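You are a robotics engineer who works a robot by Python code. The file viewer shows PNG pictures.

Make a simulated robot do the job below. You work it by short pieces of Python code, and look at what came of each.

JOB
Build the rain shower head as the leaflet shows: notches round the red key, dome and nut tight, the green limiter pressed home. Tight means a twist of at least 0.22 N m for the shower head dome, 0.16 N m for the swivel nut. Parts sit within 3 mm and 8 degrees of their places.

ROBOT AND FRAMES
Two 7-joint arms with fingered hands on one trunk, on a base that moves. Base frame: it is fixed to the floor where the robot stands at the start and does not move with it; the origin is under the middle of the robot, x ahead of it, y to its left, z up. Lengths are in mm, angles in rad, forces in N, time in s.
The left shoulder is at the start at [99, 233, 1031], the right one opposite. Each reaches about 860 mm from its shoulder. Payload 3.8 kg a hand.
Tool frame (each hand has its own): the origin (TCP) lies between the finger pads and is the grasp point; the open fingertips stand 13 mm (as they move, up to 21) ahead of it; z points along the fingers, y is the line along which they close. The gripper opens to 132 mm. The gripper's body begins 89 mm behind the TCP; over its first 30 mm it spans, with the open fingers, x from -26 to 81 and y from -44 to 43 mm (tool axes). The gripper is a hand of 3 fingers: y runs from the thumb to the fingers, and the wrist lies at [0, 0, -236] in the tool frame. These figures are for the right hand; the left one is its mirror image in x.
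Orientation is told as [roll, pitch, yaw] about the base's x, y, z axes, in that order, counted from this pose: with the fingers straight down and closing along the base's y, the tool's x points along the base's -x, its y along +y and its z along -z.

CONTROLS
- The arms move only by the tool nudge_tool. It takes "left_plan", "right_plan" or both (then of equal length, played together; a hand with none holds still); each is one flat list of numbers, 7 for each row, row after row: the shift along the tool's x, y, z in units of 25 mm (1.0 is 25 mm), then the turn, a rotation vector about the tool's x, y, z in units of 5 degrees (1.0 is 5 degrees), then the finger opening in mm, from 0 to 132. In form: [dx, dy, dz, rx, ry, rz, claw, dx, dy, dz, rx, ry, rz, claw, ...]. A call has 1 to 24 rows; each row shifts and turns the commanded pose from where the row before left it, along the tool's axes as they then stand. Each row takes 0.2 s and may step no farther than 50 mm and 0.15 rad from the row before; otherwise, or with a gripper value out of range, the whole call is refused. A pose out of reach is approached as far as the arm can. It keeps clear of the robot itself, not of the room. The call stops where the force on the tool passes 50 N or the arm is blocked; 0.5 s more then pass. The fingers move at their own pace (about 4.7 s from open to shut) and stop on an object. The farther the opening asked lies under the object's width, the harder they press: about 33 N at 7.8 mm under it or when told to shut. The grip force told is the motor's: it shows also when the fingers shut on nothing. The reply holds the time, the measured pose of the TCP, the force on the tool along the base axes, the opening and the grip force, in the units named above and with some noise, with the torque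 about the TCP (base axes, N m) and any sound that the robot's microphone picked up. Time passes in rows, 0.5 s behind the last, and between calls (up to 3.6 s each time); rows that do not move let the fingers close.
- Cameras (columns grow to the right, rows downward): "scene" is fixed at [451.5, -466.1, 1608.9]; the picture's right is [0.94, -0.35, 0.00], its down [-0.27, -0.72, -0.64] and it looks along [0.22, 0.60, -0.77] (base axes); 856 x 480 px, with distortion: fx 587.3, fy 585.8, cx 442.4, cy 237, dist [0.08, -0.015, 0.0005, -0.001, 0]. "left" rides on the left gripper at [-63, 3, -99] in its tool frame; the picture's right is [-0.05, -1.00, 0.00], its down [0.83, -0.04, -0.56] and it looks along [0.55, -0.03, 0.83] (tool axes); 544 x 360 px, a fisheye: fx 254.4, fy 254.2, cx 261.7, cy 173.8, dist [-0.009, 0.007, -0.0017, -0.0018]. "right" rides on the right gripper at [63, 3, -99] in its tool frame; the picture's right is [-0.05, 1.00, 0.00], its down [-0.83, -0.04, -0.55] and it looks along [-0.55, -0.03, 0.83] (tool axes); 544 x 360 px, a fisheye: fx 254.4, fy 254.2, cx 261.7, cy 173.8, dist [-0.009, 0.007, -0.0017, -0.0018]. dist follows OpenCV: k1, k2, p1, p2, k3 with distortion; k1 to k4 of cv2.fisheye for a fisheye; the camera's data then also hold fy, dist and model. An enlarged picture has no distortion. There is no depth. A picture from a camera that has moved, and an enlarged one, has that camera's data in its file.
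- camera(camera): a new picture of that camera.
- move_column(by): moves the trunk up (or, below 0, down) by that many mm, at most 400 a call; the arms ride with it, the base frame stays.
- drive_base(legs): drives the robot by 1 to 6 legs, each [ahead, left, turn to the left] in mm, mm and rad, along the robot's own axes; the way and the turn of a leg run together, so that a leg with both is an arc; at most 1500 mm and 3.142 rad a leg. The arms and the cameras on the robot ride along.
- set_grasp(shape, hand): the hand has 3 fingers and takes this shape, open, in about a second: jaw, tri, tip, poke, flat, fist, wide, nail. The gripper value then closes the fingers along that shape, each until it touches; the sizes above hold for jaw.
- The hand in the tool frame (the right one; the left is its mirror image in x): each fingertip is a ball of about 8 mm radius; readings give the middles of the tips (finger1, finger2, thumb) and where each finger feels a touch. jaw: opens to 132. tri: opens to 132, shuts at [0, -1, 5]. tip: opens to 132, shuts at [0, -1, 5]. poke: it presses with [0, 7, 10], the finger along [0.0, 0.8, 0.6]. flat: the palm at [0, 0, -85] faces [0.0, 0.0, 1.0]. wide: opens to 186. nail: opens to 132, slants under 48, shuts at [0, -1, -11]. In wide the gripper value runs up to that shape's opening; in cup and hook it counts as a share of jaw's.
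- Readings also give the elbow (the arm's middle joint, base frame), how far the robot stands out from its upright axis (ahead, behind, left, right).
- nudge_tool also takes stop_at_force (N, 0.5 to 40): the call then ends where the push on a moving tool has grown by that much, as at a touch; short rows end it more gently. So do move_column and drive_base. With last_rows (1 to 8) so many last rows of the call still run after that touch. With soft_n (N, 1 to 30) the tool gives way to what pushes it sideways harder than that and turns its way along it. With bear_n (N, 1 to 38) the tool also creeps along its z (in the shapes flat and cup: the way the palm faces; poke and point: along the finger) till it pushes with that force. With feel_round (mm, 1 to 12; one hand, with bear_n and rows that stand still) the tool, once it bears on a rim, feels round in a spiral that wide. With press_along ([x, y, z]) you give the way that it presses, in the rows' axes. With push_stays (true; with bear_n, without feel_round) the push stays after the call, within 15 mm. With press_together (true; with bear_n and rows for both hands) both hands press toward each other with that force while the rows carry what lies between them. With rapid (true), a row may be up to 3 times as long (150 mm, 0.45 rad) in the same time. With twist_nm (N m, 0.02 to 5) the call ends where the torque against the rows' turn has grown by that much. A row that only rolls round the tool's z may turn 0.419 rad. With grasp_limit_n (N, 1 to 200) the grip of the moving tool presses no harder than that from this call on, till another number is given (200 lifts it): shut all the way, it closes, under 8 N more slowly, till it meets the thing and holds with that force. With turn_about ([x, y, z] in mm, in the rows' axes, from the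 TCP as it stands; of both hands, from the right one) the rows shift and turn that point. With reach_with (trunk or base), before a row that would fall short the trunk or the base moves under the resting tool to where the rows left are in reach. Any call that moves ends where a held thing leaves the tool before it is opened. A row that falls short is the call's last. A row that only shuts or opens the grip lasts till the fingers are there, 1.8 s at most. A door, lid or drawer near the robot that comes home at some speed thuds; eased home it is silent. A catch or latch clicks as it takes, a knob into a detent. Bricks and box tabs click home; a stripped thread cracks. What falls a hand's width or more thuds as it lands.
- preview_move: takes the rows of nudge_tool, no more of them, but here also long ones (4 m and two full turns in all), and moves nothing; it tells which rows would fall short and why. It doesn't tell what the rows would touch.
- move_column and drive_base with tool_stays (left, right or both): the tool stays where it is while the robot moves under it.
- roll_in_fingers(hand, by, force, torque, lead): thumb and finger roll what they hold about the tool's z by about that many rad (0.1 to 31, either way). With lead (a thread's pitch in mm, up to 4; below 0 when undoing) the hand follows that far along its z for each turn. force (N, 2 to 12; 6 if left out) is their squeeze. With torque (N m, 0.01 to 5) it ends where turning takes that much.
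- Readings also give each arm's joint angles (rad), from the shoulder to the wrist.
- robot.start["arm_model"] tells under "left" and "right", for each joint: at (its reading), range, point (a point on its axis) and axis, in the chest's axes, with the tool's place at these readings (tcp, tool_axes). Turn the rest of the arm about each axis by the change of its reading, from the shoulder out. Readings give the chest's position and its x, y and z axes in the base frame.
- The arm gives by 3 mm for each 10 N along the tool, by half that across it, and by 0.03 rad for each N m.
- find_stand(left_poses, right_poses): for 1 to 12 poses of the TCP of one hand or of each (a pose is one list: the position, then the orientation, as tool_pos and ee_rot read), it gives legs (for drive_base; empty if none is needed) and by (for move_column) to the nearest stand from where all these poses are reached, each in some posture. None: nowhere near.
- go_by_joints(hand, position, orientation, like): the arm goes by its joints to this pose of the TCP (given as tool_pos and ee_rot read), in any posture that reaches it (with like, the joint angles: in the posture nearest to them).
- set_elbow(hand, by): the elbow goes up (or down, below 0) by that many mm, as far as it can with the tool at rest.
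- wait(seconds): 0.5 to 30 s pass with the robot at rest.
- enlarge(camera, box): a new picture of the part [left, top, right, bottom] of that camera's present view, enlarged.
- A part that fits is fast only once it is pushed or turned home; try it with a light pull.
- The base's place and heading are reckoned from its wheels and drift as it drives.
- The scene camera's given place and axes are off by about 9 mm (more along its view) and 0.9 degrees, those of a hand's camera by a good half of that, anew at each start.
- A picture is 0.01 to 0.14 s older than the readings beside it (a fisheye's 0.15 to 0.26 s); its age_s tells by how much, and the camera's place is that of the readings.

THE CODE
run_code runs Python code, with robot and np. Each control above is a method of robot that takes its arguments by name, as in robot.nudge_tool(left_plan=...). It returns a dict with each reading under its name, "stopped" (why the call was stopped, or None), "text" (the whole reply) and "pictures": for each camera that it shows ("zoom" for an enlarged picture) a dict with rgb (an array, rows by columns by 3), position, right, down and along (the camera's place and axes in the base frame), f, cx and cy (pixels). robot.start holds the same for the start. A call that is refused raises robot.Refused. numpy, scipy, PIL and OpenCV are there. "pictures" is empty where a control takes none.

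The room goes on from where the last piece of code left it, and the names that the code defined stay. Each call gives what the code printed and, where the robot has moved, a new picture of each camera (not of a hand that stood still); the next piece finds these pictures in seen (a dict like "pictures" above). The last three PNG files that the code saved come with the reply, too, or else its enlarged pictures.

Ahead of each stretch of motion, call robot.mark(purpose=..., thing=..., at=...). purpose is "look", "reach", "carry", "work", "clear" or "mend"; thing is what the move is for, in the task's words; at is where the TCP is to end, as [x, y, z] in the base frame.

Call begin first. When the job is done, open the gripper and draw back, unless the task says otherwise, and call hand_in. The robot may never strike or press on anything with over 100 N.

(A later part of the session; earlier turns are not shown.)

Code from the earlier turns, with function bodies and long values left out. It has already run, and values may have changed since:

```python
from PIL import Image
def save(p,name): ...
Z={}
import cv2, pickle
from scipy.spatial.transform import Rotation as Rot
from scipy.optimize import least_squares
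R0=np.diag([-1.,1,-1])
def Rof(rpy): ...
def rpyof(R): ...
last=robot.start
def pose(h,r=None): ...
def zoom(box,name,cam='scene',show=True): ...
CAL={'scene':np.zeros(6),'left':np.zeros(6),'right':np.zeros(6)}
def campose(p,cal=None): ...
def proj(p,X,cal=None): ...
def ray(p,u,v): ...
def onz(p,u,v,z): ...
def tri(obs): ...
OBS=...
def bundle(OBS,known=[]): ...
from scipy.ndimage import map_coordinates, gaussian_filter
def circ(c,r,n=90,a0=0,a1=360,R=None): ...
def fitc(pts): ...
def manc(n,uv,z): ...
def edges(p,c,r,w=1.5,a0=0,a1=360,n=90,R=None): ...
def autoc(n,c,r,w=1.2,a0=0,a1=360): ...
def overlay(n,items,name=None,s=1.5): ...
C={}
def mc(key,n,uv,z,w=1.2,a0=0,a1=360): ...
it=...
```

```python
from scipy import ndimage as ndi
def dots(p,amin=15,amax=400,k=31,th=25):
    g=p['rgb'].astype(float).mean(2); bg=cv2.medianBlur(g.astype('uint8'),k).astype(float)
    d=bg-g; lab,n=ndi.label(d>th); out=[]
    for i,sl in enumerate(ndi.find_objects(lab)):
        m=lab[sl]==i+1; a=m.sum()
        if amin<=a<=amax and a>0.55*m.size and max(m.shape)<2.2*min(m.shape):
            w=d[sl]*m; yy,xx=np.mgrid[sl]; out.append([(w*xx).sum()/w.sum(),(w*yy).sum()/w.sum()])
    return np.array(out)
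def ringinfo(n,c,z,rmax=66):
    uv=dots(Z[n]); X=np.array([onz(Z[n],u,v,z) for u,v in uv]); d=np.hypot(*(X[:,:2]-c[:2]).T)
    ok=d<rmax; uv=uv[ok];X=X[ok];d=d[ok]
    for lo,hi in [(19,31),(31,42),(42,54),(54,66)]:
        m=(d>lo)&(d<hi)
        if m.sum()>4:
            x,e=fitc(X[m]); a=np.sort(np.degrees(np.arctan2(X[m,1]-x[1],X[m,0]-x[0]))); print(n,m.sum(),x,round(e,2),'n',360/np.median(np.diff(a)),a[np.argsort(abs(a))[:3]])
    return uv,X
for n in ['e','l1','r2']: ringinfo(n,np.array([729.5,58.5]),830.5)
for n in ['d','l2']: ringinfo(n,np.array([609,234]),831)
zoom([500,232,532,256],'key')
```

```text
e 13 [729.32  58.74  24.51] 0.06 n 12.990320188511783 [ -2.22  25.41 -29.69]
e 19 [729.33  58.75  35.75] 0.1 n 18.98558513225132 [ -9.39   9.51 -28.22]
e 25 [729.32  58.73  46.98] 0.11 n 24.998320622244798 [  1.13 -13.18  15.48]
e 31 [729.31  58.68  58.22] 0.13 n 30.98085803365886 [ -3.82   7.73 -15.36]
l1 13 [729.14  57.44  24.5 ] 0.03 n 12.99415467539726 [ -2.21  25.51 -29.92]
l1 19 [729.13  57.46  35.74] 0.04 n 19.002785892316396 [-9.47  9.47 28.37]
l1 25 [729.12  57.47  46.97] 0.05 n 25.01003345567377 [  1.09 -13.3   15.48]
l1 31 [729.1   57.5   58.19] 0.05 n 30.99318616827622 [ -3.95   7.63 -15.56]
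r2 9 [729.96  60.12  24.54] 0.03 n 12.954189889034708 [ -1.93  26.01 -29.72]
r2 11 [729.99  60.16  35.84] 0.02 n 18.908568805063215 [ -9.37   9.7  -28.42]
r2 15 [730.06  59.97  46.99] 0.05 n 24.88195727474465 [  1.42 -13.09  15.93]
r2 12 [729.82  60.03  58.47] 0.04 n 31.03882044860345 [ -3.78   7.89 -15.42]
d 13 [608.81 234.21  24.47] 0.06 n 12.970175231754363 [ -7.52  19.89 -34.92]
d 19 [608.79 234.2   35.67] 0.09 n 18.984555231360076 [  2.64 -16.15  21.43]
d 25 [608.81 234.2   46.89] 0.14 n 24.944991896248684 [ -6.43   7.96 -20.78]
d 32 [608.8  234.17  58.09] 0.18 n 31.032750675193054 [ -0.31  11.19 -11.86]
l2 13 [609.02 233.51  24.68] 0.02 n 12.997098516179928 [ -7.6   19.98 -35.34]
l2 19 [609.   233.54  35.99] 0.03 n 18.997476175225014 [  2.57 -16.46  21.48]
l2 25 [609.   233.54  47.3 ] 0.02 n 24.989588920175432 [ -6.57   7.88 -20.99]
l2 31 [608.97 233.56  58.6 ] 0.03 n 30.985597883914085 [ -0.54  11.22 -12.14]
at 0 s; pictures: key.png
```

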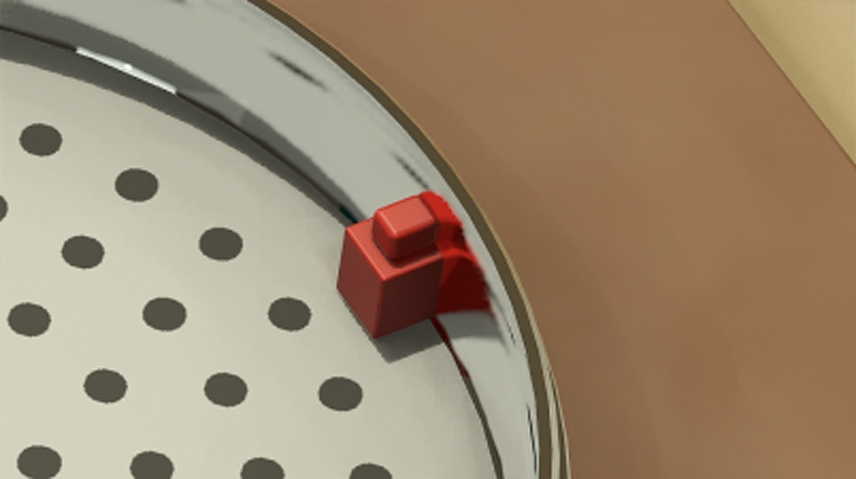

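```python
p=zoom([285,60,385,170],'fl',show=False)
def tips(h,r=None):
    r=r or last; t,R=pose(h,r); return t+np.array(r[h+'_fingertips'])@R.T
def sph(p,X,r=8):
    o,_=campose(p); d=X-o; d/=np.linalg.norm(d); a=np.cross(d,[0,0.3,1]); a/=np.linalg.norm(a); b=np.cross(d,a)
    return circ(X,r,40,R=np.stack([a,b,d],1))
overlay('fl',[sph(p,X) for X in tips('left')])
p=zoom([320,410,380,475],'fr',show=False)
overlay('fr',[sph(p,X) for X in tips('right')])
p=robot.start['pictures']['left']; p['cam']='left'
overlay(p,[sph(p,X) for X in tips('left')],s=2.5)
```

```text
at 0 s; pictures: ov_fl.png, ov_fr.png, ov_p.png
```

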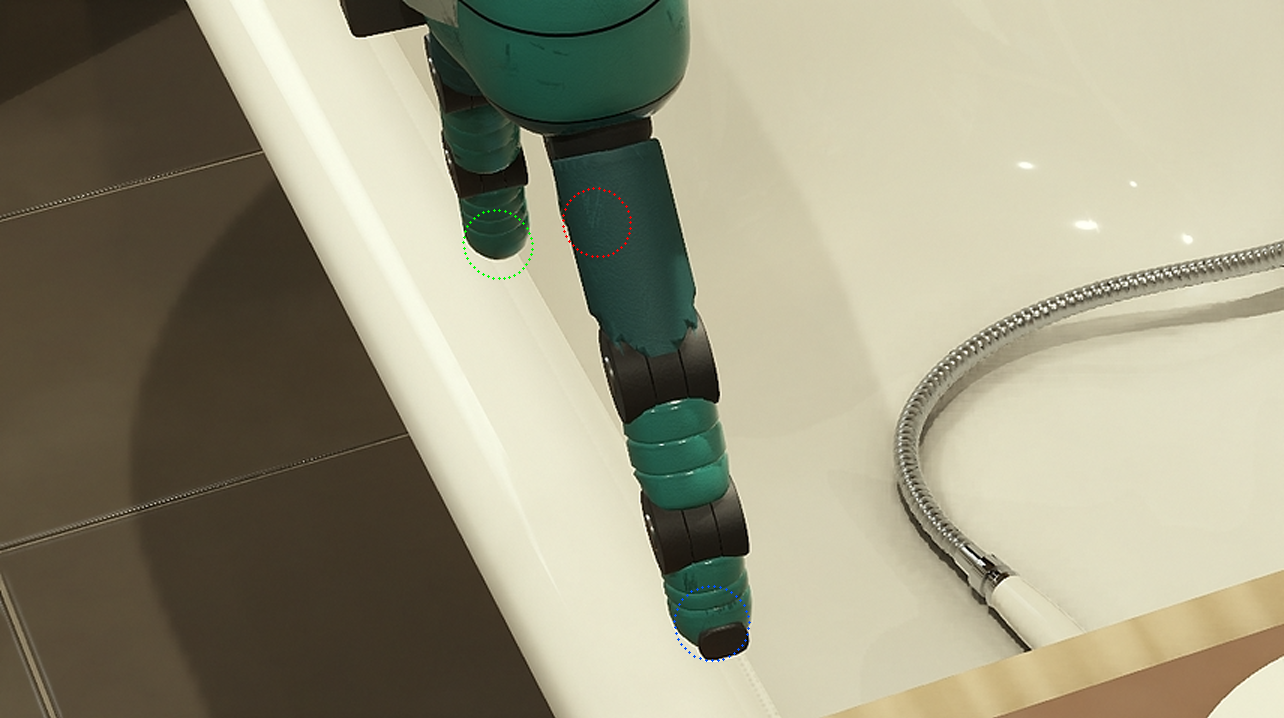

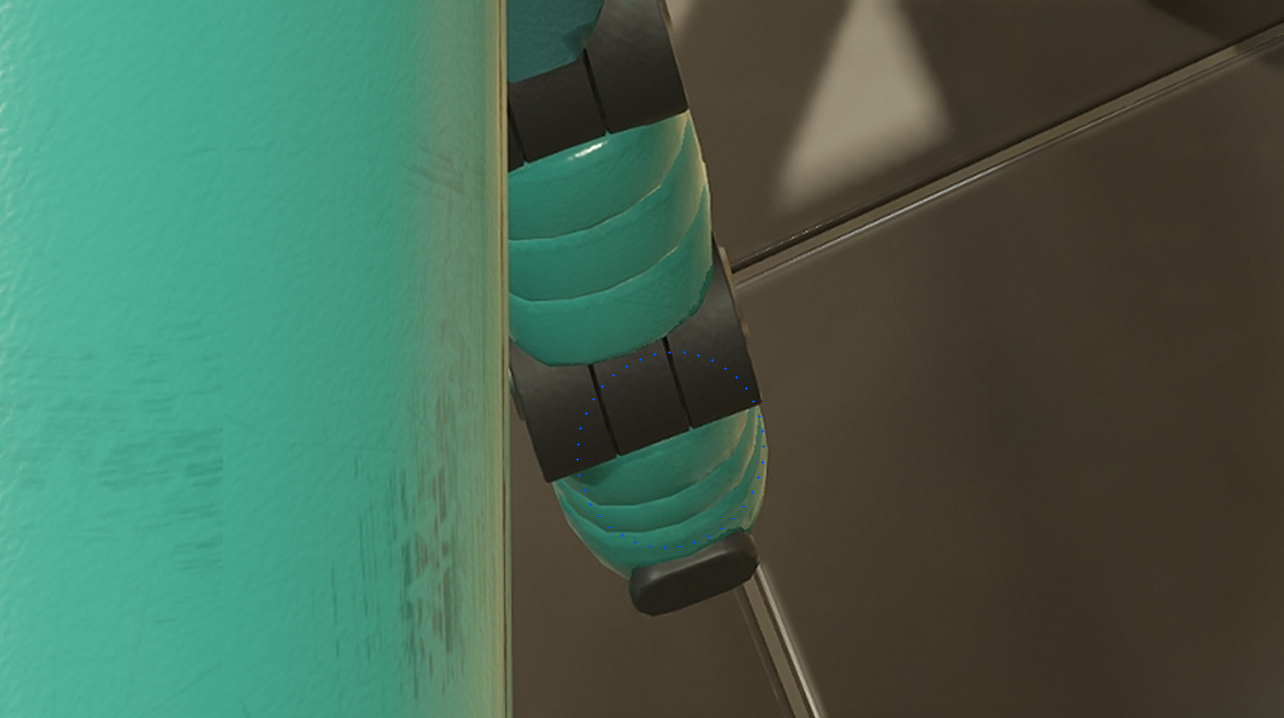

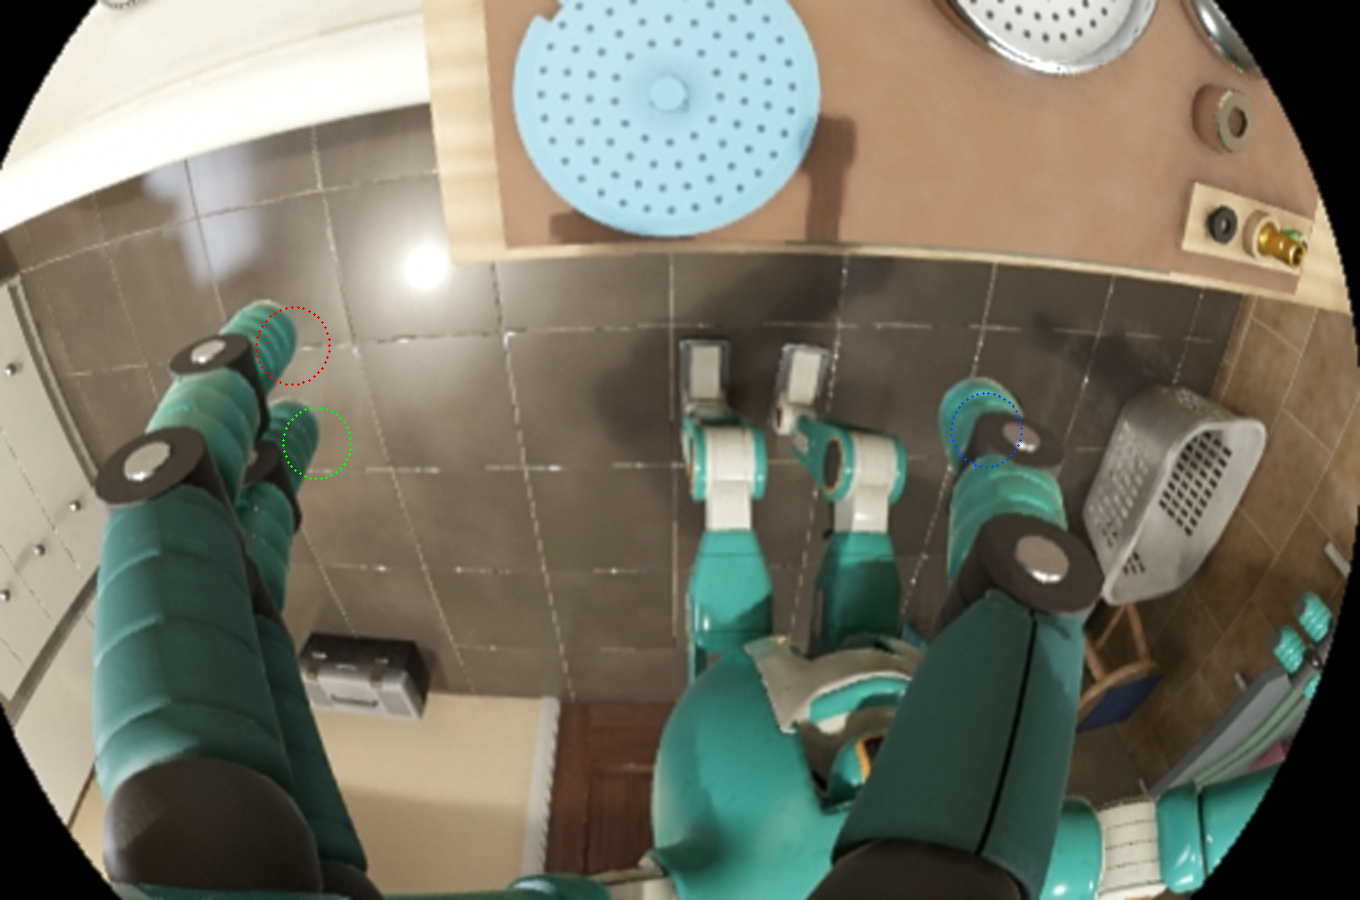

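```python
def tile(names,out,cols=2):
    ims=[np.array(Image.open(n+'.png').convert('RGB')) for n in names]
    h=max(i.shape[0] for i in ims); w=max(i.shape[1] for i in ims)
    rows=(len(ims)+cols-1)//cols; T=np.zeros((rows*h,cols*w,3),'uint8')
    for k,i in enumerate(ims): T[k//cols*h:k//cols*h+i.shape[0],k%cols*w:k%cols*w+i.shape[1]]=i
    import os
    for n in names: os.remove(n+'.png')
    Image.fromarray(T).save(out+'.png')
for h in ['left','right']:
    p=robot.start['pictures'][h]; p['cam']=h
    T=tips(h); uv=proj(p,T); print(uv)
    a=uv[:2].mean(0); b=uv[2]
    for n,c in [(h+'F',a),(h+'T',b)]:
        q=zoom([c[0]-50,c[1]-50,c[0]+50,c[1]+50],n,h,show=False); overlay(n,[sph(q,X) for X in T],s=1)
    tile(['ov_'+h+'F','ov_'+h+'T'],'t_'+h)
```

```text
[[116.79 137.93]
 [126.35 176.81]
 [394.13 171.65]]
[[409.81 139.83]
 [398.09 178.09]
 [127.17 173.54]]
at 0 s; pictures: t_left.png, t_right.png
```

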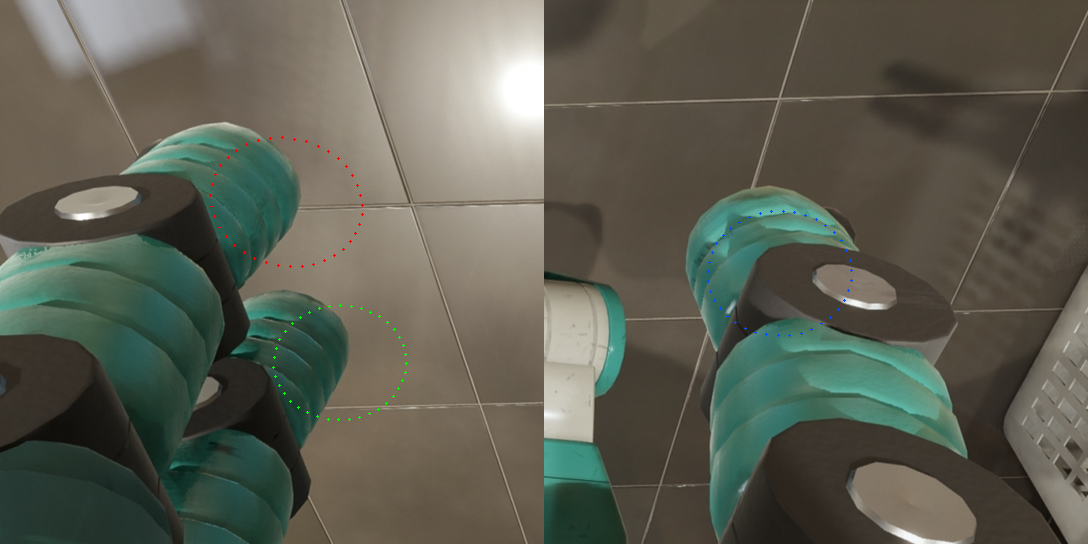

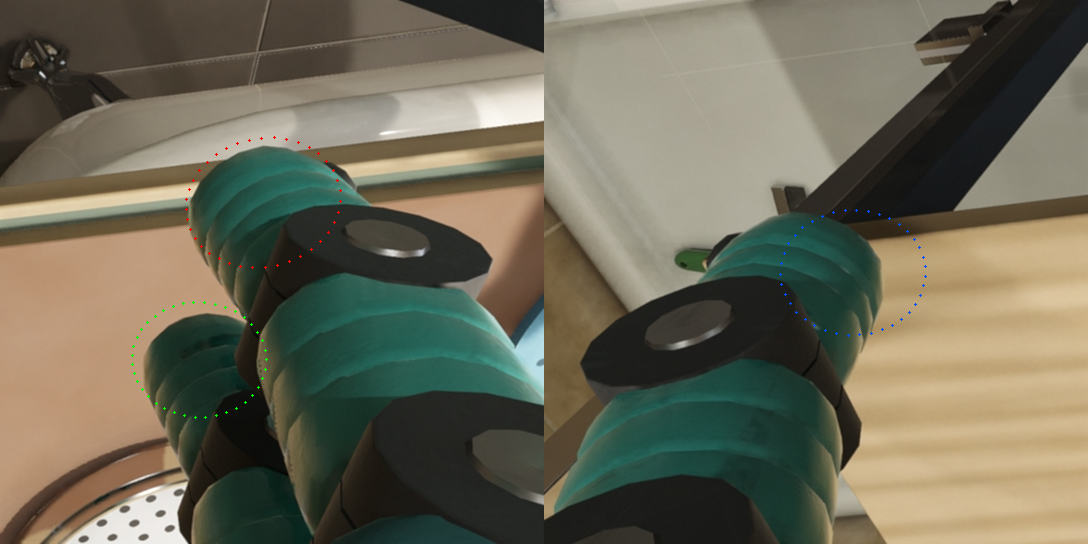

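```python
TIP=[]
def addtip(n,X,uvs):
    for u,v in uvs: TIP.append((n,np.array(X),u,v))
TL=tips('left');TR=tips('right')
addtip('leftF',TL[0],[(222,123),(262,137),(285,160),(299,190)])
addtip('leftF',TL[1],[(290,290),(320,298),(343,322),(348,350)])
addtip('leftT',TL[2],[(221,186),(186,196),(156,220),(143,255)]*2)
addtip('rightF',TR[0],[(265,146),(225,157),(198,183),(190,210)])
addtip('rightF',TR[1],[(210,313),(175,320),(150,343),(143,368)])
addtip('rightT',TR[2],[(256,212),(296,222),(326,247),(338,280)]*2)
def adddots(prefix,names,c,z,step=3):
    ref=None
    for n in names:
        uv=dots(Z[n]); X=np.array([onz(Z[n],u,v,z) for u,v in uv]); d=np.hypot(*(X[:,:2]-c[:2]).T); ok=(d<62)&(d>20); uv=uv[ok];X=X[ok]
        if ref is None: ref=X[::step]
        for i,x in enumerate(ref):
            dd=np.linalg.norm(X-x,axis=1); j=dd.argmin()
            if dd[j]<3: OBS.setdefault(prefix+str(i),[]).append((n,uv[j,0],uv[j,1]))
adddots('_f',['e','l1','r2'],np.array([729.3,58.7]),830.5,4)
adddots('_b',['d','l2'],np.array([609,234]),831,6)
for k in list(OBS):
    if len(OBS[k])<2: del OBS[k]
def bundle(OBS,verbose=True):
    names=list(OBS); cams=list(CAL)
    x0=np.concatenate([CAL[c] for c in cams]+[tri(OBS[n]) for n in names]+[[7.5]])
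    byp={}
    for i,n in enumerate(names):
        for pn,u,v in OBS[n]: byp.setdefault(pn,[]).append((i,u,v,0.4 if n[0]=='_' else 1.2))
    byp={k:np.array(v) for k,v in byp.items()}
    fi=[i for i,n in enumerate(names) if n[:2]=='_f']; bi=[i for i,n in enumerate(names) if n[:2]=='_b']
    def res(x):
        cal={c:x[6*i:6*i+6] for i,c in enumerate(cams)}; out=[]; XX=x[18:-1].reshape(-1,3)
        for c in cams:
            s=1 if c=='scene' else .55
            out.append(cal[c]/(s*np.array([5,5,8,.01,.01,.01])))
        for pn,a in byp.items(): out.append(((proj(Z[pn],XX[a[:,0].astype(int)],cal)-a[:,1:3])/a[:,3:]).ravel())
        cp={}
        for n,X,u,v in TIP:
            p=Z[n]
            if n not in cp: cp[n]=campose(p,cal)
            o,Rc=cp[n]; d=Rc@np.array([(u-p['cx'])/p['f'],(v-p['cy'])/p['f'],1]); d/=np.linalg.norm(d); w=X-o
            out.append([(np.linalg.norm(w-d*(w@d))-x[-1])/1.2])
        out.append((XX[fi,2]-XX[fi,2].mean())/.1); out.append((XX[bi,2]-XX[bi,2].mean())/.1)
        return np.concatenate(out)
    s=least_squares(res,x0,x_scale='jac',loss='soft_l1',f_scale=2); x=s.x
    for i,c in enumerate(cams): CAL[c]=x[6*i:6*i+6]
    P={n:x[18+3*i:21+3*i] for i,n in enumerate(names)}
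    sd=np.sqrt(np.diag(np.linalg.inv(s.jac.T@s.jac)))
    for c in cams: print(c,CAL[c][:3],np.degrees(CAL[c][3:]))
    print('tip r',x[-1],'cost',s.cost,len(s.fun),'face z',np.mean([P[names[i]][2] for i in fi]),'blue z',np.mean([P[names[i]][2] for i in bi]))
    for i,n in enumerate(names):
        if n[0]!='_': print(n,P[n],sd[18+3*i:21+3*i],[np.round(proj(Z[pn],P[n])-[u,v],1).tolist() for pn,u,v in OBS[n]])
    return P
P=bundle(OBS)
d=np.radians
LP=[[609,234,850,0,0,0],[729,59,850,0,0,d(-50)],[766,243,850,0,0,d(-20)],[729,59,850,0,0,d(49)],[766,243,920,0,0,d(-20)]]
RP=[[784,-107,875,0,0,0],[784,-107,940,0,0,0],[729,59,890,0,0,0],[729,59,990,0,0,0],[605,-110,860,0,0,0],[611,-195,860,0,0,d(90)]]
print(robot.find_stand(left_poses=LP,right_poses=RP))
print(robot.find_stand(left_poses=LP))
print(robot.find_stand(left_poses=LP+RP))
```

```text
scene [ 2.86  6.8  17.52] [0.27 0.75 0.42]
left [5.29 2.95 0.55] [ 0.14  0.14 -0.1 ]
right [ 2.37 -2.55  3.88] [-0.05  0.06 -0.08]
tip r 7.089613543539221 cost 38.4004897128337 329 face z 836.480802216453 blue z 837.634698850385
washer [ 601.39 -109.5   854.73] [0.97 0.63 1.92] [[0.1, 1.0], [0.5, 0.9], [-0.6, 0.6]]
stem [ 604.24 -161.61  882.61] [1.03 0.64 1.88] [[-0.0, 0.5], [0.1, 1.1], [-1.0, 0.6]]
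lim [ 608.16 -191.71  857.78] [1.13 0.72 2.04] [[0.1, -0.3], [-0.2, -0.2]]
cup [ 608.06 -211.72  853.85] [1.14 0.76 2.04] [[0.1, -0.3], [-0.2, -0.2]]
bc1 [576.56 -88.73 840.31] [0.9  0.62 1.97] [[-0.0, 0.5], [0.5, -0.0], [0.4, -0.3]]
bc2 [620.09 -84.27 838.39] [1.02 0.71 2.16] [[0.4, -0.6], [0.3, -2.9], [3.2, -1.0]]
bc3 [ 631.41 -234.56  841.17] [1.2  0.84 2.09] [[0.3, -0.9], [-0.7, -0.7]]
bc4 [ 589.4  -237.74  839.55] [1.12 0.82 2.1 ] [[-0.3, 0.5], [0.4, 0.5]]
nut [665.05 -94.36 857.33] [1.03 0.64 1.86] [[-0.2, -0.2], [-0.4, 0.1], [-0.3, -0.1]]
neck [ 776.63 -106.63  882.33] [1.3  0.79 1.91] [[0.0, 0.2], [0.2, 0.1]]
key [791.44  61.06 849.75] [1.17 0.81 1.85] [[3.2, 0.1], [1.8, 0.3], [0.2, 1.8]]
bknob [605.75 227.88 848.79] [0.75 0.66 1.88] [[-0.2, 0.0], [0.1, -0.2]]
bn1 [641.4  287.89 837.18] [0.84 0.83 1.99] [[-0.0, 0.0], [0.0, -0.0]]
bn2 [650.37 281.46 837.28] [0.86 0.82 1.98] [[-1.9, 0.3], [0.3, -1.0]]
wn1 [783.24 172.55 836.94] [1.12 0.92 1.94] [[-0.7, 0.5], [-0.1, -0.6]]
wn2 [794.15 176.69 836.17] [1.16 0.94 1.95] [[-1.1, 0.9], [-0.1, -1.0]]
{'stopped': None, 'text': 'legs: [[225.0, 75.0, 0.0]]\nby: 0.0', 'legs': [[225.0, 75.0, 0.0]], 'by': 0.0, 'pictures': {}}
{'stopped': None, 'text': 'legs: [[225.0, 0.0, 0.0]]\nby: 0.0', 'legs': [[225.0, 0.0, 0.0]], 'by': 0.0, 'pictures': {}}
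{'stopped': None, 'text': 'legs: [[300.0, -75.0, 0.0]]\nby: 0.0', 'legs': [[300.0, -75.0, 0.0]], 'by': 0.0, 'pictures': {}}
at 0 s; pictures: scene
```

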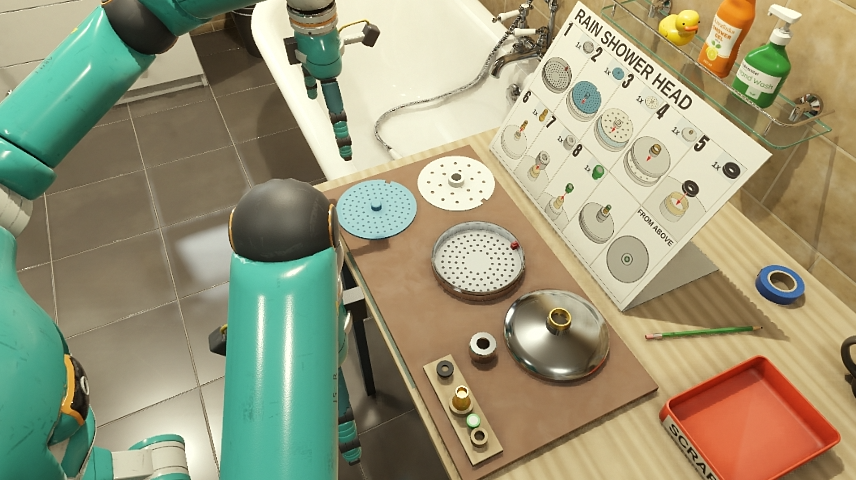

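```python
r=robot.camera(camera='left'); print(r.keys(), r['text']); print({a:b for a,b in r['pictures']['left'].items() if a!='rgb'})
for h in ['left','right']:
    p=robot.start['pictures'][h]; t,R=pose(h); Rc=np.stack([p['right'],p['down'],p['along']],1)
    print(R.T@(p['position']-t)); print(np.round(R.T@Rc,4).tolist())
S=dict(robot.start['pictures']['scene']); S['cam']='scene'
for n,u,v,z in [('tub',300,140,600),('tub',255,30,600),('tub',328,178,600),('leg',368,393,0),('table corner',315,187,832),('table edge',448,478,832),('leaf bl',488,147,832),('leaf br',622,310,832),('knee',165,455,450)]: print(n,onz(S,u,v,z))
AM=robot.start['arm_model']
def fk(h,q,r=None):
    r=r or last; m=AM[h]; R=np.eye(3); t=np.zeros(3); pts=[]
    for i in range(7):
        a=np.array(m['axis'][i]); a/=np.linalg.norm(a); p=np.array(m['point'][i]); pts.append(R@p+t)
        Ri=Rot.from_rotvec(a*(q[i]-m['at'][i])).as_matrix(); t=t+R@(p-Ri@p); R=R@Ri
    Cx=np.array(r['chest axes']).T; c=np.array(r['chest position'])
    return c+Cx@(R@np.array(m['tcp'])+t), Cx@R@np.array(m['tool_axes']).T, c+np.array(pts)@Cx.T
print(fk('left',last['left_joint angles']))
def Ryaw(deg): return Rof([0,0,np.radians(deg)])
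def rows_from(poses,t0,Rc):
    out=[]
    for t,R,g in poses:
        d=Rc.T@(np.array(t,float)-t0)/25; w=np.degrees(Rot.from_matrix(Rc.T@R).as_rotvec())/5
        out+=[*map(float,d),*map(float,w),float(g)]; t0=np.array(t,float); Rc=R
    return out
from scipy.interpolate import BSpline
def path(t0,Ra,via,Rb,g,n=None,step=25,ease=True,rspan=(0,1),g0=None,gfrom=0):
    # smooth curve (quadratic B-spline on the via points), turning on the way
    cp=np.array([t0]+[np.array(v,float) for v in via]); k=min(2,len(cp)-1)
    kn=np.r_[[0]*k,np.linspace(0,1,len(cp)-k+1),[1]*k]; pts=BSpline(kn,cp,k)(np.linspace(0,1,600))
    s=np.r_[0,np.cumsum(np.linalg.norm(np.diff(pts,axis=0),axis=1))]; L=s[-1]; w=Rot.from_matrix(Ra.T@Rb).as_rotvec()
    e=1.3 if ease else 1
    if n is None: n=int(max(1,np.ceil(e*L/step),np.ceil(e*np.linalg.norm(w)/(rspan[1]-rspan[0])/.14)))
    out=[]
    for i in range(1,n+1):
        u=i/n
        if ease: u=u-0.3*np.sin(2*np.pi*u)/(2*np.pi)
        t=np.array([np.interp(u*L,s,pts[:,j]) for j in range(3)]); ur=np.clip((u-rspan[0])/(rspan[1]-rspan[0]),0,1)
        out.append((t,Ra@Rot.from_rotvec(w*ur).as_matrix(),g if (g0 is None or u>=gfrom) else g0))
    return out
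def plan(h,via,Rb,g,**k):
    t0,Ra=pose(h); return rows_from(path(t0,Ra,via,Ra if Rb is None else Rb,g,**k),t0,Ra)
lp=plan('left',[[606,228,925]],Ryaw(0),40,n=16); rp=plan('right',[[515,-225,965]],Ryaw(90),132,n=16)
print(robot.preview_move(left_plan=lp,right_plan=rp)['text'])
```

```text
dict_keys(['stopped', 'text', 'taken', 'pictures']) taken
{'position': array([ 621.2,  240.1, 1135. ]), 'right': array([ 0.05, -1.  , -0.  ]), 'down': array([-0.83, -0.04,  0.55]), 'along': array([-0.55, -0.03, -0.83]), 'f': 254.4, 'cx': 261.7, 'cy': 173.8, 'fy': 254.2, 'dist': array([-0.01,  0.01, -0.  , -0.  ]), 'model': 'fisheye', 'age_s': 0.194}
[-62.71   2.21 -98.66]
[[-0.0487, 0.8319, 0.5528], [-0.9989, -0.0408, -0.0266], [0.0005, -0.5535, 0.8329]]
[  63.      1.36 -100.33]
[[-0.0547, -0.8311, -0.5535], [0.9984, -0.0456, -0.0303], [-0.0001, -0.5543, 0.8322]]
tub [540.07 739.24 600.  ]
tub [ 522.2  1299.89  600.  ]
tub [572.67 579.23 600.  ]
leg [533.39 305.2    0.  ]
table corner [517.75 321.35 832.  ]
table edge [ 553.97 -241.2   832.  ]
leaf bl [854.98 308.48 832.  ]
leaf br [ 894.   -105.45  832.  ]
knee [110.17 106.7  450.  ]
(array([ 558.3 ,  237.52, 1035.14]), array([[-1., -0., -0.],
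       [-0.,  1., -0.],
       [ 0., -0., -1.]]), array([[  68.71,  173.9 , 1010.24],
       [  98.51,  232.8 , 1030.3 ],
       [ 169.59,  291.68, 1059.41],
       [ 350.06,  405.72, 1138.26],
       [ 429.12,  367.16, 1185.31],
       [ 558.51,  237.58, 1271.42],
       [ 558.49,  237.49, 1216.46]]))
every row is in reach
left fingertips at the last pose, as now bent (base frame): [[618.0, 302.0, 919.0], [594.0, 302.0, 919.0], [606.0, 153.0, 920.0]]
right fingertips at the last pose, as now bent (base frame): [[441.0, -238.0, 961.0], [441.0, -214.0, 961.0], [590.0, -226.0, 962.0]]
at 0 s; pictures: scene
```

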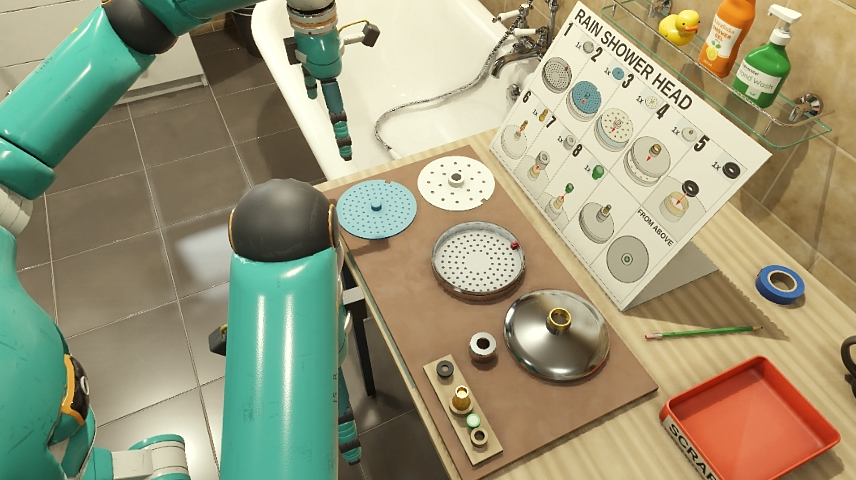

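```python
LOG=[]; MT={'left':[],'right':[]}
def camR(p):
    Rc=np.stack([p['right'],p['down'],p['along']],1); U,_,Vt=np.linalg.svd(Rc); return U@Vt
CP={}
def sync(r):
    for h in ['left','right']:
        p=robot.camera(camera=h)['pictures'][h]; p['cam']=h; CP[h]=p
        t=np.array(r[h+'_tool_pos'],float); R=Rof(r[h+'_ee_rot']); MT[h].append((R.T@(p['position']-t),R.T@camR(p)))
def mount(h):
    return np.mean([m[0] for m in MT[h]],0), Rot.from_matrix([m[1] for m in MT[h]]).mean().as_matrix()
def pose(h,r=None):
    if r is not None and r is not last: return np.array(r[h+'_tool_pos'],float),Rof(r[h+'_ee_rot'])
    m,Rm=mount(h); p=CP[h]; R=camR(p)@Rm.T; return p['position']-R@m,R
def rep(r,hs=('left','right'),full=False):
    global last
    last=r; LOG.append({k:v for k,v in r.items() if k!='pictures'}); sync(r)
    if full: print(r['text']); return r
    skip=('joint angles','elbow','shape','trunk','robot x','stands','chest')
    for l in r['text'].split('\n'):
        key=l.split(':')[0]
        if any(s in key for s in skip): continue
        if (key.startswith('left_') and 'left' not in hs) or (key.startswith('right_') and 'right' not in hs): continue
        print(l)
    for h in hs:
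        t,R=pose(h); print(h,'pose',t,np.degrees(rpyof(R)),'q',r[h+'_joint angles'])
    return r
sync(last)
lp=plan('left',[[606,228,925]],Ryaw(0),40,n=16); rp=plan('right',[[515,-225,965]],Ryaw(90),132,n=16)
robot.mark(purpose='reach',thing='blue nozzle plate',at=[606,228,925])
r=rep(robot.nudge_tool(left_plan=lp,right_plan=rp),full=True)
r=rep(robot.drive_base(legs=[[225,55,0]],tool_stays='left'),full=True)
for h in MT: print([m[0] for m in MT[h]])
```

```text
t: 3.7
left_tool_pos: [606.4, 227.5, 923.1]
left_ee_rot: [0.0, 0.001, 0.003]
left_ft_force: [0.7, -0.6, -0.1]
left_torque: [0.0, -0.01, -0.02]
left_gripper_width: 39.1
left_gripper_force: 0.0
left_shape: jaw
left_fingertips: [[-12.7, 27.7, 6.3], [12.1, 28.0, 6.0], [0.5, -29.1, 4.1]]
left_joint angles: [2.241, 1.134, -1.4, 1.335, -1.333, 1.7, -0.859]
left_elbow: [363.7, 398.7, 1115.3]
right_tool_pos: [516.0, -226.4, 966.2]
right_ee_rot: [0.001, -0.002, 1.569]
right_ft_force: [-0.6, 0.3, -0.2]
right_torque: [0.01, -0.02, -0.01]
right_gripper_width: 132.1
right_gripper_force: 0.1
right_shape: jaw
right_fingertips: [[12.2, 74.7, 5.2], [-11.4, 73.3, 5.1], [-0.1, -74.6, 4.2]]
right_joint angles: [2.155, 1.299, -1.115, 1.712, 1.852, -1.857, -2.173]
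right_elbow: [331.8, -444.7, 1111.1]
left joints allow a turn about the tool's z of: [2.094, -3.84]
right joints allow a turn about the tool's z of: [5.236, -0.873]
trunk travel left (down, up): [-321.0, 161.0]
robot x, y, heading: [6.9, -2.5, -0.004]
stands out: [694.0, 284.0, 469.0, 513.0]
chest position: [51.5, -0.0, 1021.0]
chest axes: [[0.8555, 0.0, -0.5178], [0.0, 1.0, 0.0], [0.5178, 0.0, 0.8555]]
t: 9.1
left_tool_pos: [604.5, 225.7, 924.4]
left_ee_rot: [0.0, 0.001, 0.002]
left_ft_force: [0.6, -0.1, 0.6]
left_torque: [0.01, 0.01, -0.02]
left_gripper_width: 39.1
left_gripper_force: 0.1
left_shape: jaw
left_fingertips: [[-12.7, 27.7, 6.3], [12.1, 28.0, 6.0], [0.5, -29.1, 4.1]]
left_joint angles: [2.328, 1.408, -1.311, 2.271, -1.131, 1.597, -0.178]
left_elbow: [527.4, 514.0, 1139.6]
right_tool_pos: [738.7, -172.3, 965.6]
right_ee_rot: [0.0, -0.002, 1.565]
right_ft_force: [0.4, 0.1, 0.7]
right_torque: [-0.06, -0.03, -0.02]
right_gripper_width: 132.1
right_gripper_force: 0.0
right_shape: jaw
right_fingertips: [[12.2, 74.7, 5.2], [-11.4, 73.3, 5.1], [-0.1, -74.6, 4.2]]
right_joint angles: [2.157, 1.297, -1.115, 1.714, 1.854, -1.857, -2.168]
right_elbow: [552.9, -388.4, 1110.3]
trunk travel left (down, up): [-321.0, 161.0]
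robot x, y, heading: [221.0, 55.5, 0.001]
stands out: [601.0, 285.0, 525.0, 512.0]
chest position: [276.5, 55.0, 1020.6]
chest axes: [[0.8554, -0.0015, -0.518], [0.0018, 1.0, 0.0001], [0.518, -0.001, 0.8554]]
[array([-62.71,   2.21, -98.66]), array([-63.41,   1.41, -99.06]), array([-63.51,   3.87, -98.46])]
[array([  63.  ,    1.36, -100.33]), array([ 62.61,   4.88, -97.12]), array([ 61.71,   1.74, -98.62])]
at 9 s; pictures: scene, right, left
```

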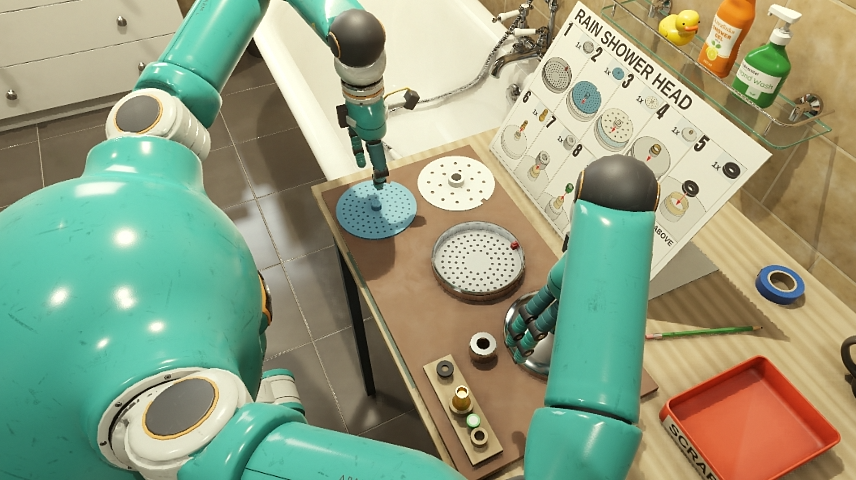

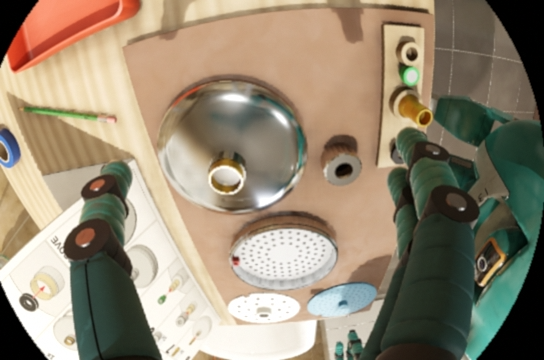

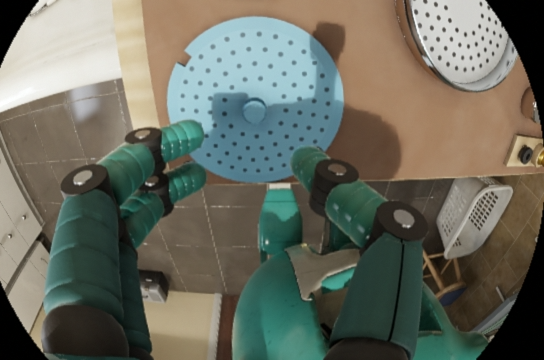

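```python
def zat(cam,X,rad,name,show=True):
    p=CP[cam] if cam!='scene' else S
    X=np.array(X,float); uv=proj(p,circ(X,rad,24)); lo=uv.min(0); hi=uv.max(0)
    W,H=(856,480) if cam=='scene' else (544,360)
    return zoom([max(0,lo[0]),max(0,lo[1]),min(W,hi[0]),min(H,hi[1])],name,cam,show)
zat('left',[606,228,837],76,'L2b'); zat('left',[723,56,837],76,'L2f'); zat('right',[723,56,840],78,'R2f'); zat('right',[635,-150,860],70,'R2s');
zat('right',[776,-107,880],40,'R2d'); zat('right',[758,237,838],76,'R2w')
tile(['L2b','L2f','R2f','R2s','R2d','R2w'],'t1',3)
p=zat('left',pose('left')[0]+[0,0,-5],42,'L2t',False); overlay('L2t',[sph(p,X,7.5) for X in tips('left')],s=1.5)
p=zat('scene',pose('left')[0]+[0,0,-5],60,'S2t',False); overlay('S2t',[sph(p,X,7.5) for X in tips('left')],s=1)
```

```text
at 9 s; pictures: t1.png, ov_L2t.png, ov_S2t.png
```

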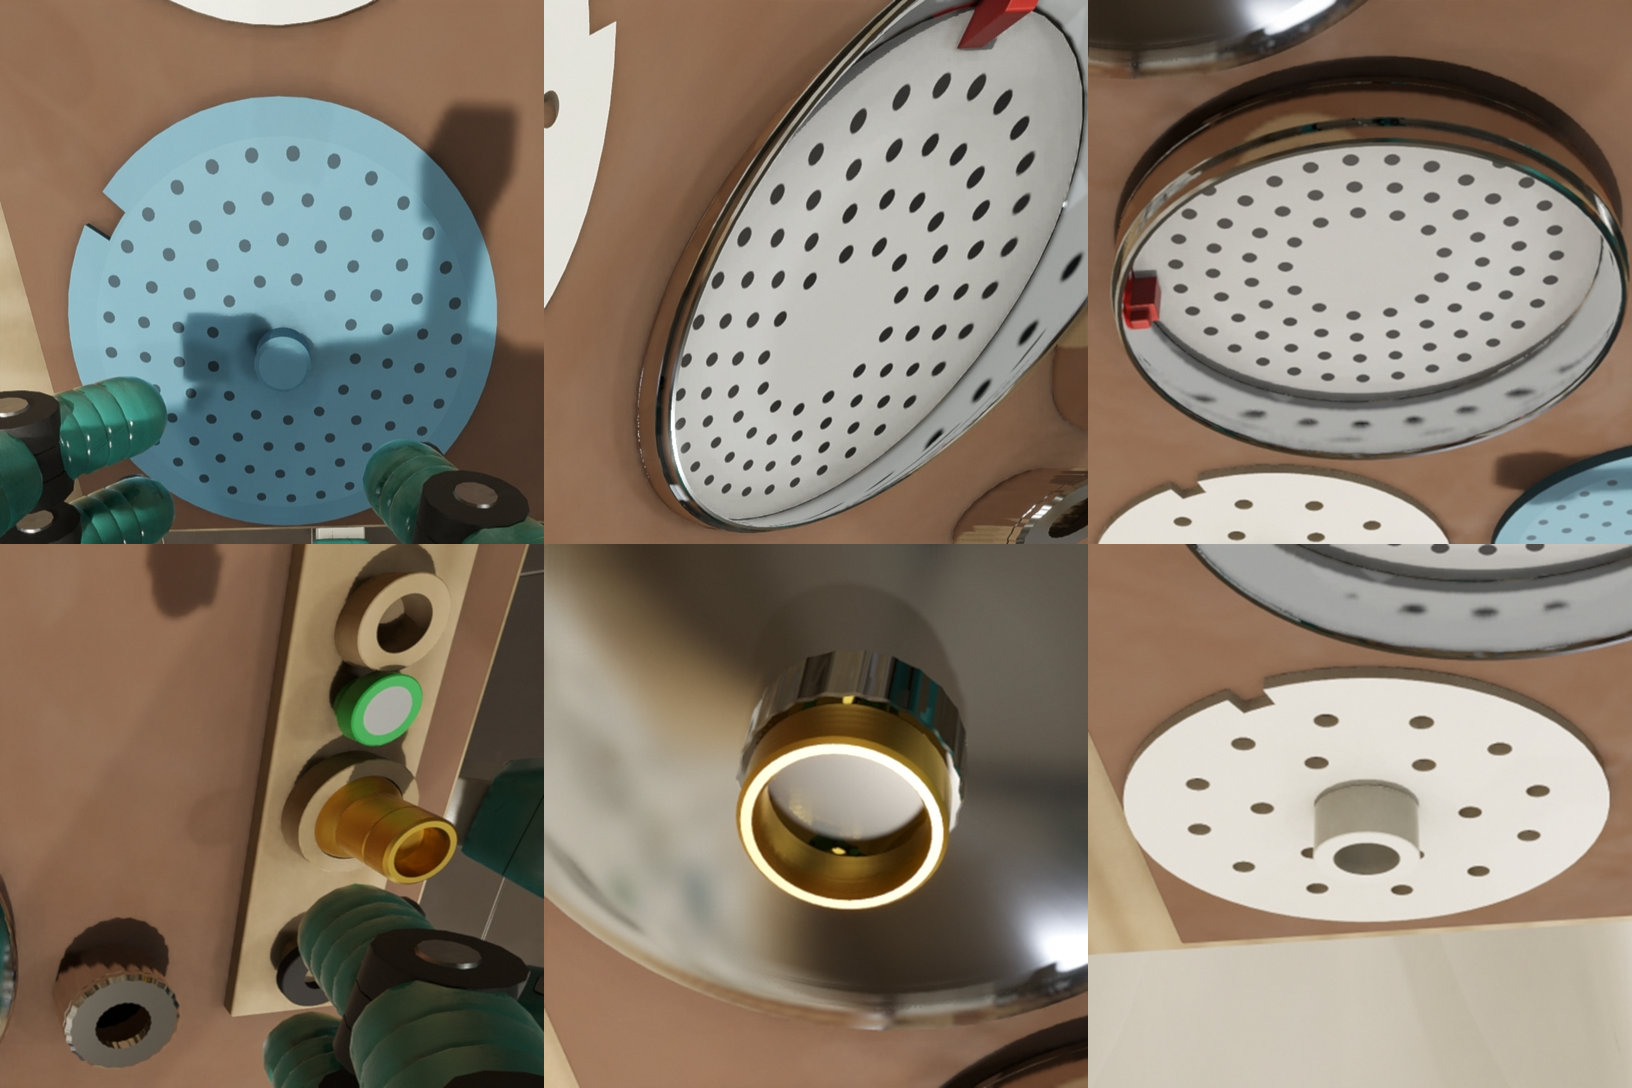

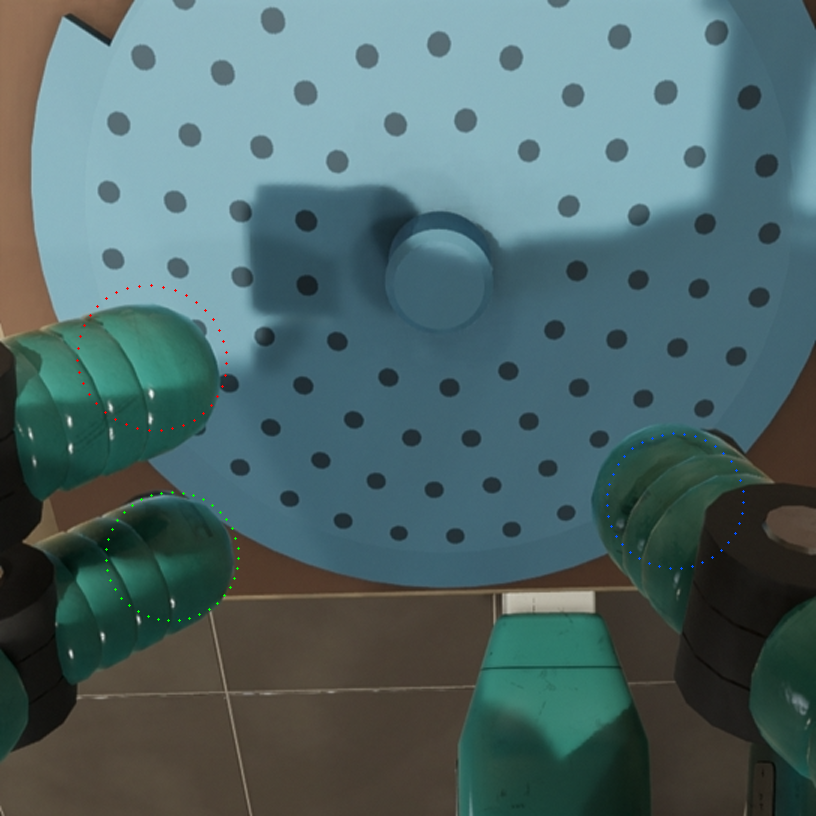

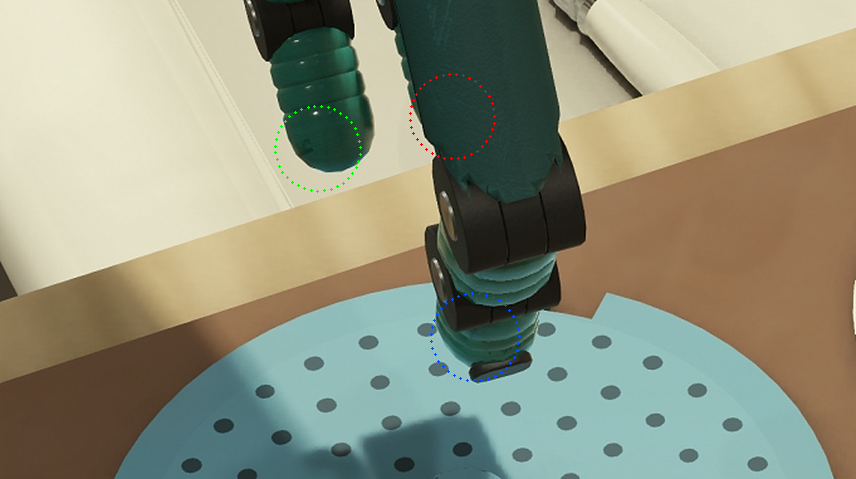

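```python
def dots(p,amin=12,amax=700,k=41,th=0.16):
    g=p['rgb'].astype(float).mean(2); bg=cv2.medianBlur(g.astype('uint8'),k).astype(float)
    d=(bg-g)/(bg+1); lab,n=ndi.label(d>th); out=[]
    for i,sl in enumerate(ndi.find_objects(lab)):
        m=lab[sl]==i+1; a=m.sum()
        if amin<=a<=amax and sl[0].start>0 and sl[1].start>0 and sl[0].stop<g.shape[0] and sl[1].stop<g.shape[1]:
            yy,xx=np.mgrid[sl]; cv=np.cov(np.stack([xx[m],yy[m]]))+np.eye(2)/12; ev=np.linalg.eigvalsh(cv)
            if a/(4*np.pi*np.sqrt(ev.prod()))>0.88 and ev[1]/ev[0]<9:
                w=(d[sl]-th*.8)*m; out.append([(w*xx).sum()/w.sum(),(w*yy).sum()/w.sum()])
    return np.array(out)
def vid(p): return (p['cam'],)+tuple(np.round(p['position'],1))
def matchdots(prefix,n,z):
    names=[k for k in OBS if k.startswith(prefix)]; ref=np.array([P[k] for k in names])
    uv=dots(Z[n]); X=np.array([onz(Z[n],u,v,z) for u,v in uv]); off=np.zeros(3)
    for it in range(3):
        D=X[None]-off-ref[:,None]; dd=np.linalg.norm(D,axis=2); j=dd.argmin(1); ok=dd.min(1)<(5 if it==0 else 2.0); off=off+np.median(D[np.arange(len(ref)),j][ok],0)
    print(n,'offset',off,ok.sum(),len(ref))
    for k,jj,o in zip(names,j,ok):
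        if o: OBS[k]=[x for x in OBS[k] if x[0]!=n]+[(n,uv[jj,0],uv[jj,1])]
matchdots('_b','L2b',837.6); matchdots('_f','L2f',836.5); matchdots('_f','R2f',836.5)
def addcirc(key,n,uvs,z,w=0.8):
    c,r=manc(n,uvs,z); c,r,e=autoc(n,c,r,w); uv=proj(Z[n],c); print(key,n,c,'dia %.1f err %.2f'%(2*r,e))
    OBS[key]=[x for x in OBS.get(key,[]) if x[0]!=n]+[(n,uv[0],uv[1])]
addcirc('neck','R2d',[(208,825),(389,825),(293,754),(303,900)],882)
addcirc('neck','f',[(458,152),(546,152),(500,116),(503,190)],882)
addcirc('nut','R2s',[(95,484),(148,478),(124,458),(120,504)],857)
addcirc('nut','f',[(102,281),(166,283),(134,254),(134,309)],857)
addcirc('lim','R2s',[(364,170),(413,162),(394,142),(384,192)],858)
addcirc('lim','g',[(357,162),(432,162),(394,126),(394,198)],858)
addcirc('lim','r1',[(129,248),(165,248),(147,234),(147,262)],858)
addcirc('cup','R2s',[(378,84),(433,74),(410,50),(400,108)],854)
addcirc('stem','R2s',[(395,310),(450,300),(428,278),(416,332)],882.6)
addcirc('whub','R2w',[(246,314),(312,314),(279,298),(279,330)],851)
addcirc('whub','d',[(609,135),(662,136),(635,117),(635,154)],851)
OBS['lim']=[o for o in OBS['lim'] if o[0]!='b0']
OBS['bn1'].append(('L2b',87,224)); OBS['bn2'].append(('L2b',103,191))
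OBS['wn1'].append(('R2w',176,689-544)); OBS['wn2'].append(('R2w',139,698-544))
del OBS['bc2']
EP0={vid(Z['l1']),vid(Z['r1'])}
VC={}
def campose(p,cal=None,vc=None):
    c=(cal or CAL)[p['cam']]
    if '_R' not in p: p['_R']=camR(p); p['_v']=vid(p)
    Rc=p['_R']; o=np.array(p['position'])+Rc@c[:3]; Rc=Rc@Rot.from_rotvec(c[3:]).as_matrix()
    v=(VC if vc is None else vc).get(p['_v'])
    if v is not None: o=o+v[:3]; Rc=Rot.from_rotvec(v[3:]).as_matrix()@Rc
    return o,Rc
_proj=proj
def bundle(OBS,sp=0.4,sr=0.001):
    names=list(OBS); cams=list(CAL); byp={}
    for i,n in enumerate(names):
        for pn,u,v in OBS[n]: byp.setdefault(pn,[]).append((i,u,v,0.35 if n[0]=='_' else 1.0))
    byp={k:np.array(v) for k,v in byp.items()}
    views=sorted({vid(Z[k]) for k in byp if Z[k]['cam']!='scene'}); nv=len(views); o0=22+6*nv
    x0=np.concatenate([CAL[c] for c in cams]+[[7.5,0,0,0],np.zeros(6*nv)]+[tri(OBS[n]) for n in names])
    groups=[[i for i,n in enumerate(names) if n[:2]==g] for g in sorted({n[:2] for n in names if n[0]=='_'})]
    def getvc(x):
        vc={}
        for i,v in enumerate(views):
            a=x[22+6*i:28+6*i].copy()
            if v in EP0: a+=np.array([x[19]-x[21]*v[2],x[20]+x[21]*v[1],0,0,0,x[21]])
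            vc[v]=a
        return vc
    def res(x):
        cal={c:x[6*i:6*i+6] for i,c in enumerate(cams)}; out=[]; XX=x[o0:].reshape(-1,3); vc=getvc(x)
        for c in cams: out.append(cal[c]/((1 if c=='scene' else .55)*np.array([5,5,9,.01,.01,.01])))
        out.append(x[19:22]/[3,3,.004]); out.append((x[22:o0].reshape(-1,6)/([sp]*3+[sr]*3)).ravel())
        for pn,a in byp.items():
            p=Z[pn]; o,Rc=campose(p,cal,vc); q=(XX[a[:,0].astype(int)]-o)@Rc
            out.append(((p['f']*q[:,:2]/q[:,2:]+[p['cx'],p['cy']]-a[:,1:3])/a[:,3:]).ravel())
        cp={}
        for n,X,u,v in TIP:
            p=Z[n]
            if n not in cp: cp[n]=campose(p,cal,{})
            o,Rc=cp[n]; d=Rc@np.array([(u-p['cx'])/p['f'],(v-p['cy'])/p['f'],1]); d/=np.linalg.norm(d); w=X-o
            out.append([(np.linalg.norm(w-d*(w@d))-x[18])/2.5])
        for g in groups: out.append((XX[g,2]-XX[g,2].mean())/.1)
        return np.concatenate(out)
    s=least_squares(res,x0,x_scale='jac',loss='soft_l1',f_scale=2,max_nfev=40); x=s.x
    for i,c in enumerate(cams): CAL[c]=x[6*i:6*i+6]
    VC.update(getvc(x))
    P={n:x[o0+3*i:o0+3+3*i] for i,n in enumerate(names)}
    sd=np.sqrt(np.diag(np.linalg.inv(s.jac.T@s.jac)))
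    for i,c in enumerate(cams): print(c,CAL[c][:3],np.degrees(CAL[c][3:]),'sd',sd[6*i:6*i+3])
    print('tip r',x[18],'epoch',x[19:21],np.degrees(x[21]),'cost',s.cost,len(s.fun),'planes z',[round(np.mean([P[names[i]][2] for i in g]),1) for g in groups])
    for i,v in enumerate(views): print(v[0],np.array(v[1:]),x[22+6*i:25+6*i],np.degrees(x[25+6*i:28+6*i]))
    for i,n in enumerate(names):
        if n[0]!='_': print(n,P[n],sd[o0+3*i:o0+3+3*i],[np.round(proj(Z[pn],P[n])-[u,v],1).tolist() for pn,u,v in OBS[n]])
    return P
P=bundle(OBS)
```

```text
L2b offset [-3.2  -2.25 -0.04] 13 15
L2f offset [-3.34 -2.7   0.02] 22 22
R2f offset [-3.87 -4.41  0.02] 21 22
Traceback (most recent call last):
  File "code16", line 25, in <module>
    addcirc('neck','R2d',[(208,825),(389,825),(293,754),(303,900)],882)
    ~~~~~~~^^^^^^^^^^^^^^^^^^^^^^^^^^^^^^^^^^^^^^^^^^^^^^^^^^^^^^^^^^^^
  File "code16", line 23, in addcirc
    c,r=manc(n,uvs,z); c,r,e=autoc(n,c,r,w); uv=proj(Z[n],c); print(key,n,c,'dia %.1f err %.2f'%(2*r,e))
                             ~~~~~^^^^^^^^^
  File "code8", line 24, in autoc
    e=edges(p,c,r,w,a0,a1); pts=np.array([onz(p,u,v,c[2]) for u,v in e]); x,err=fitc(pts); c=np.array([x[0],x[1],c[2]]); r=x[2]
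                                                                                ~~~~^^^^^
  File "code8", line 8, in fitc
    A=np.c_[2*pts[:,0],2*pts[:,1],np.ones(len(pts))]; b=(pts[:,:2]**2).sum(1)
              ~~~^^^^^
IndexError: too many indices for array: array is 1-dimensional, but 2 were indexed
at 9 s; pictures: none, as the robot has not moved
```

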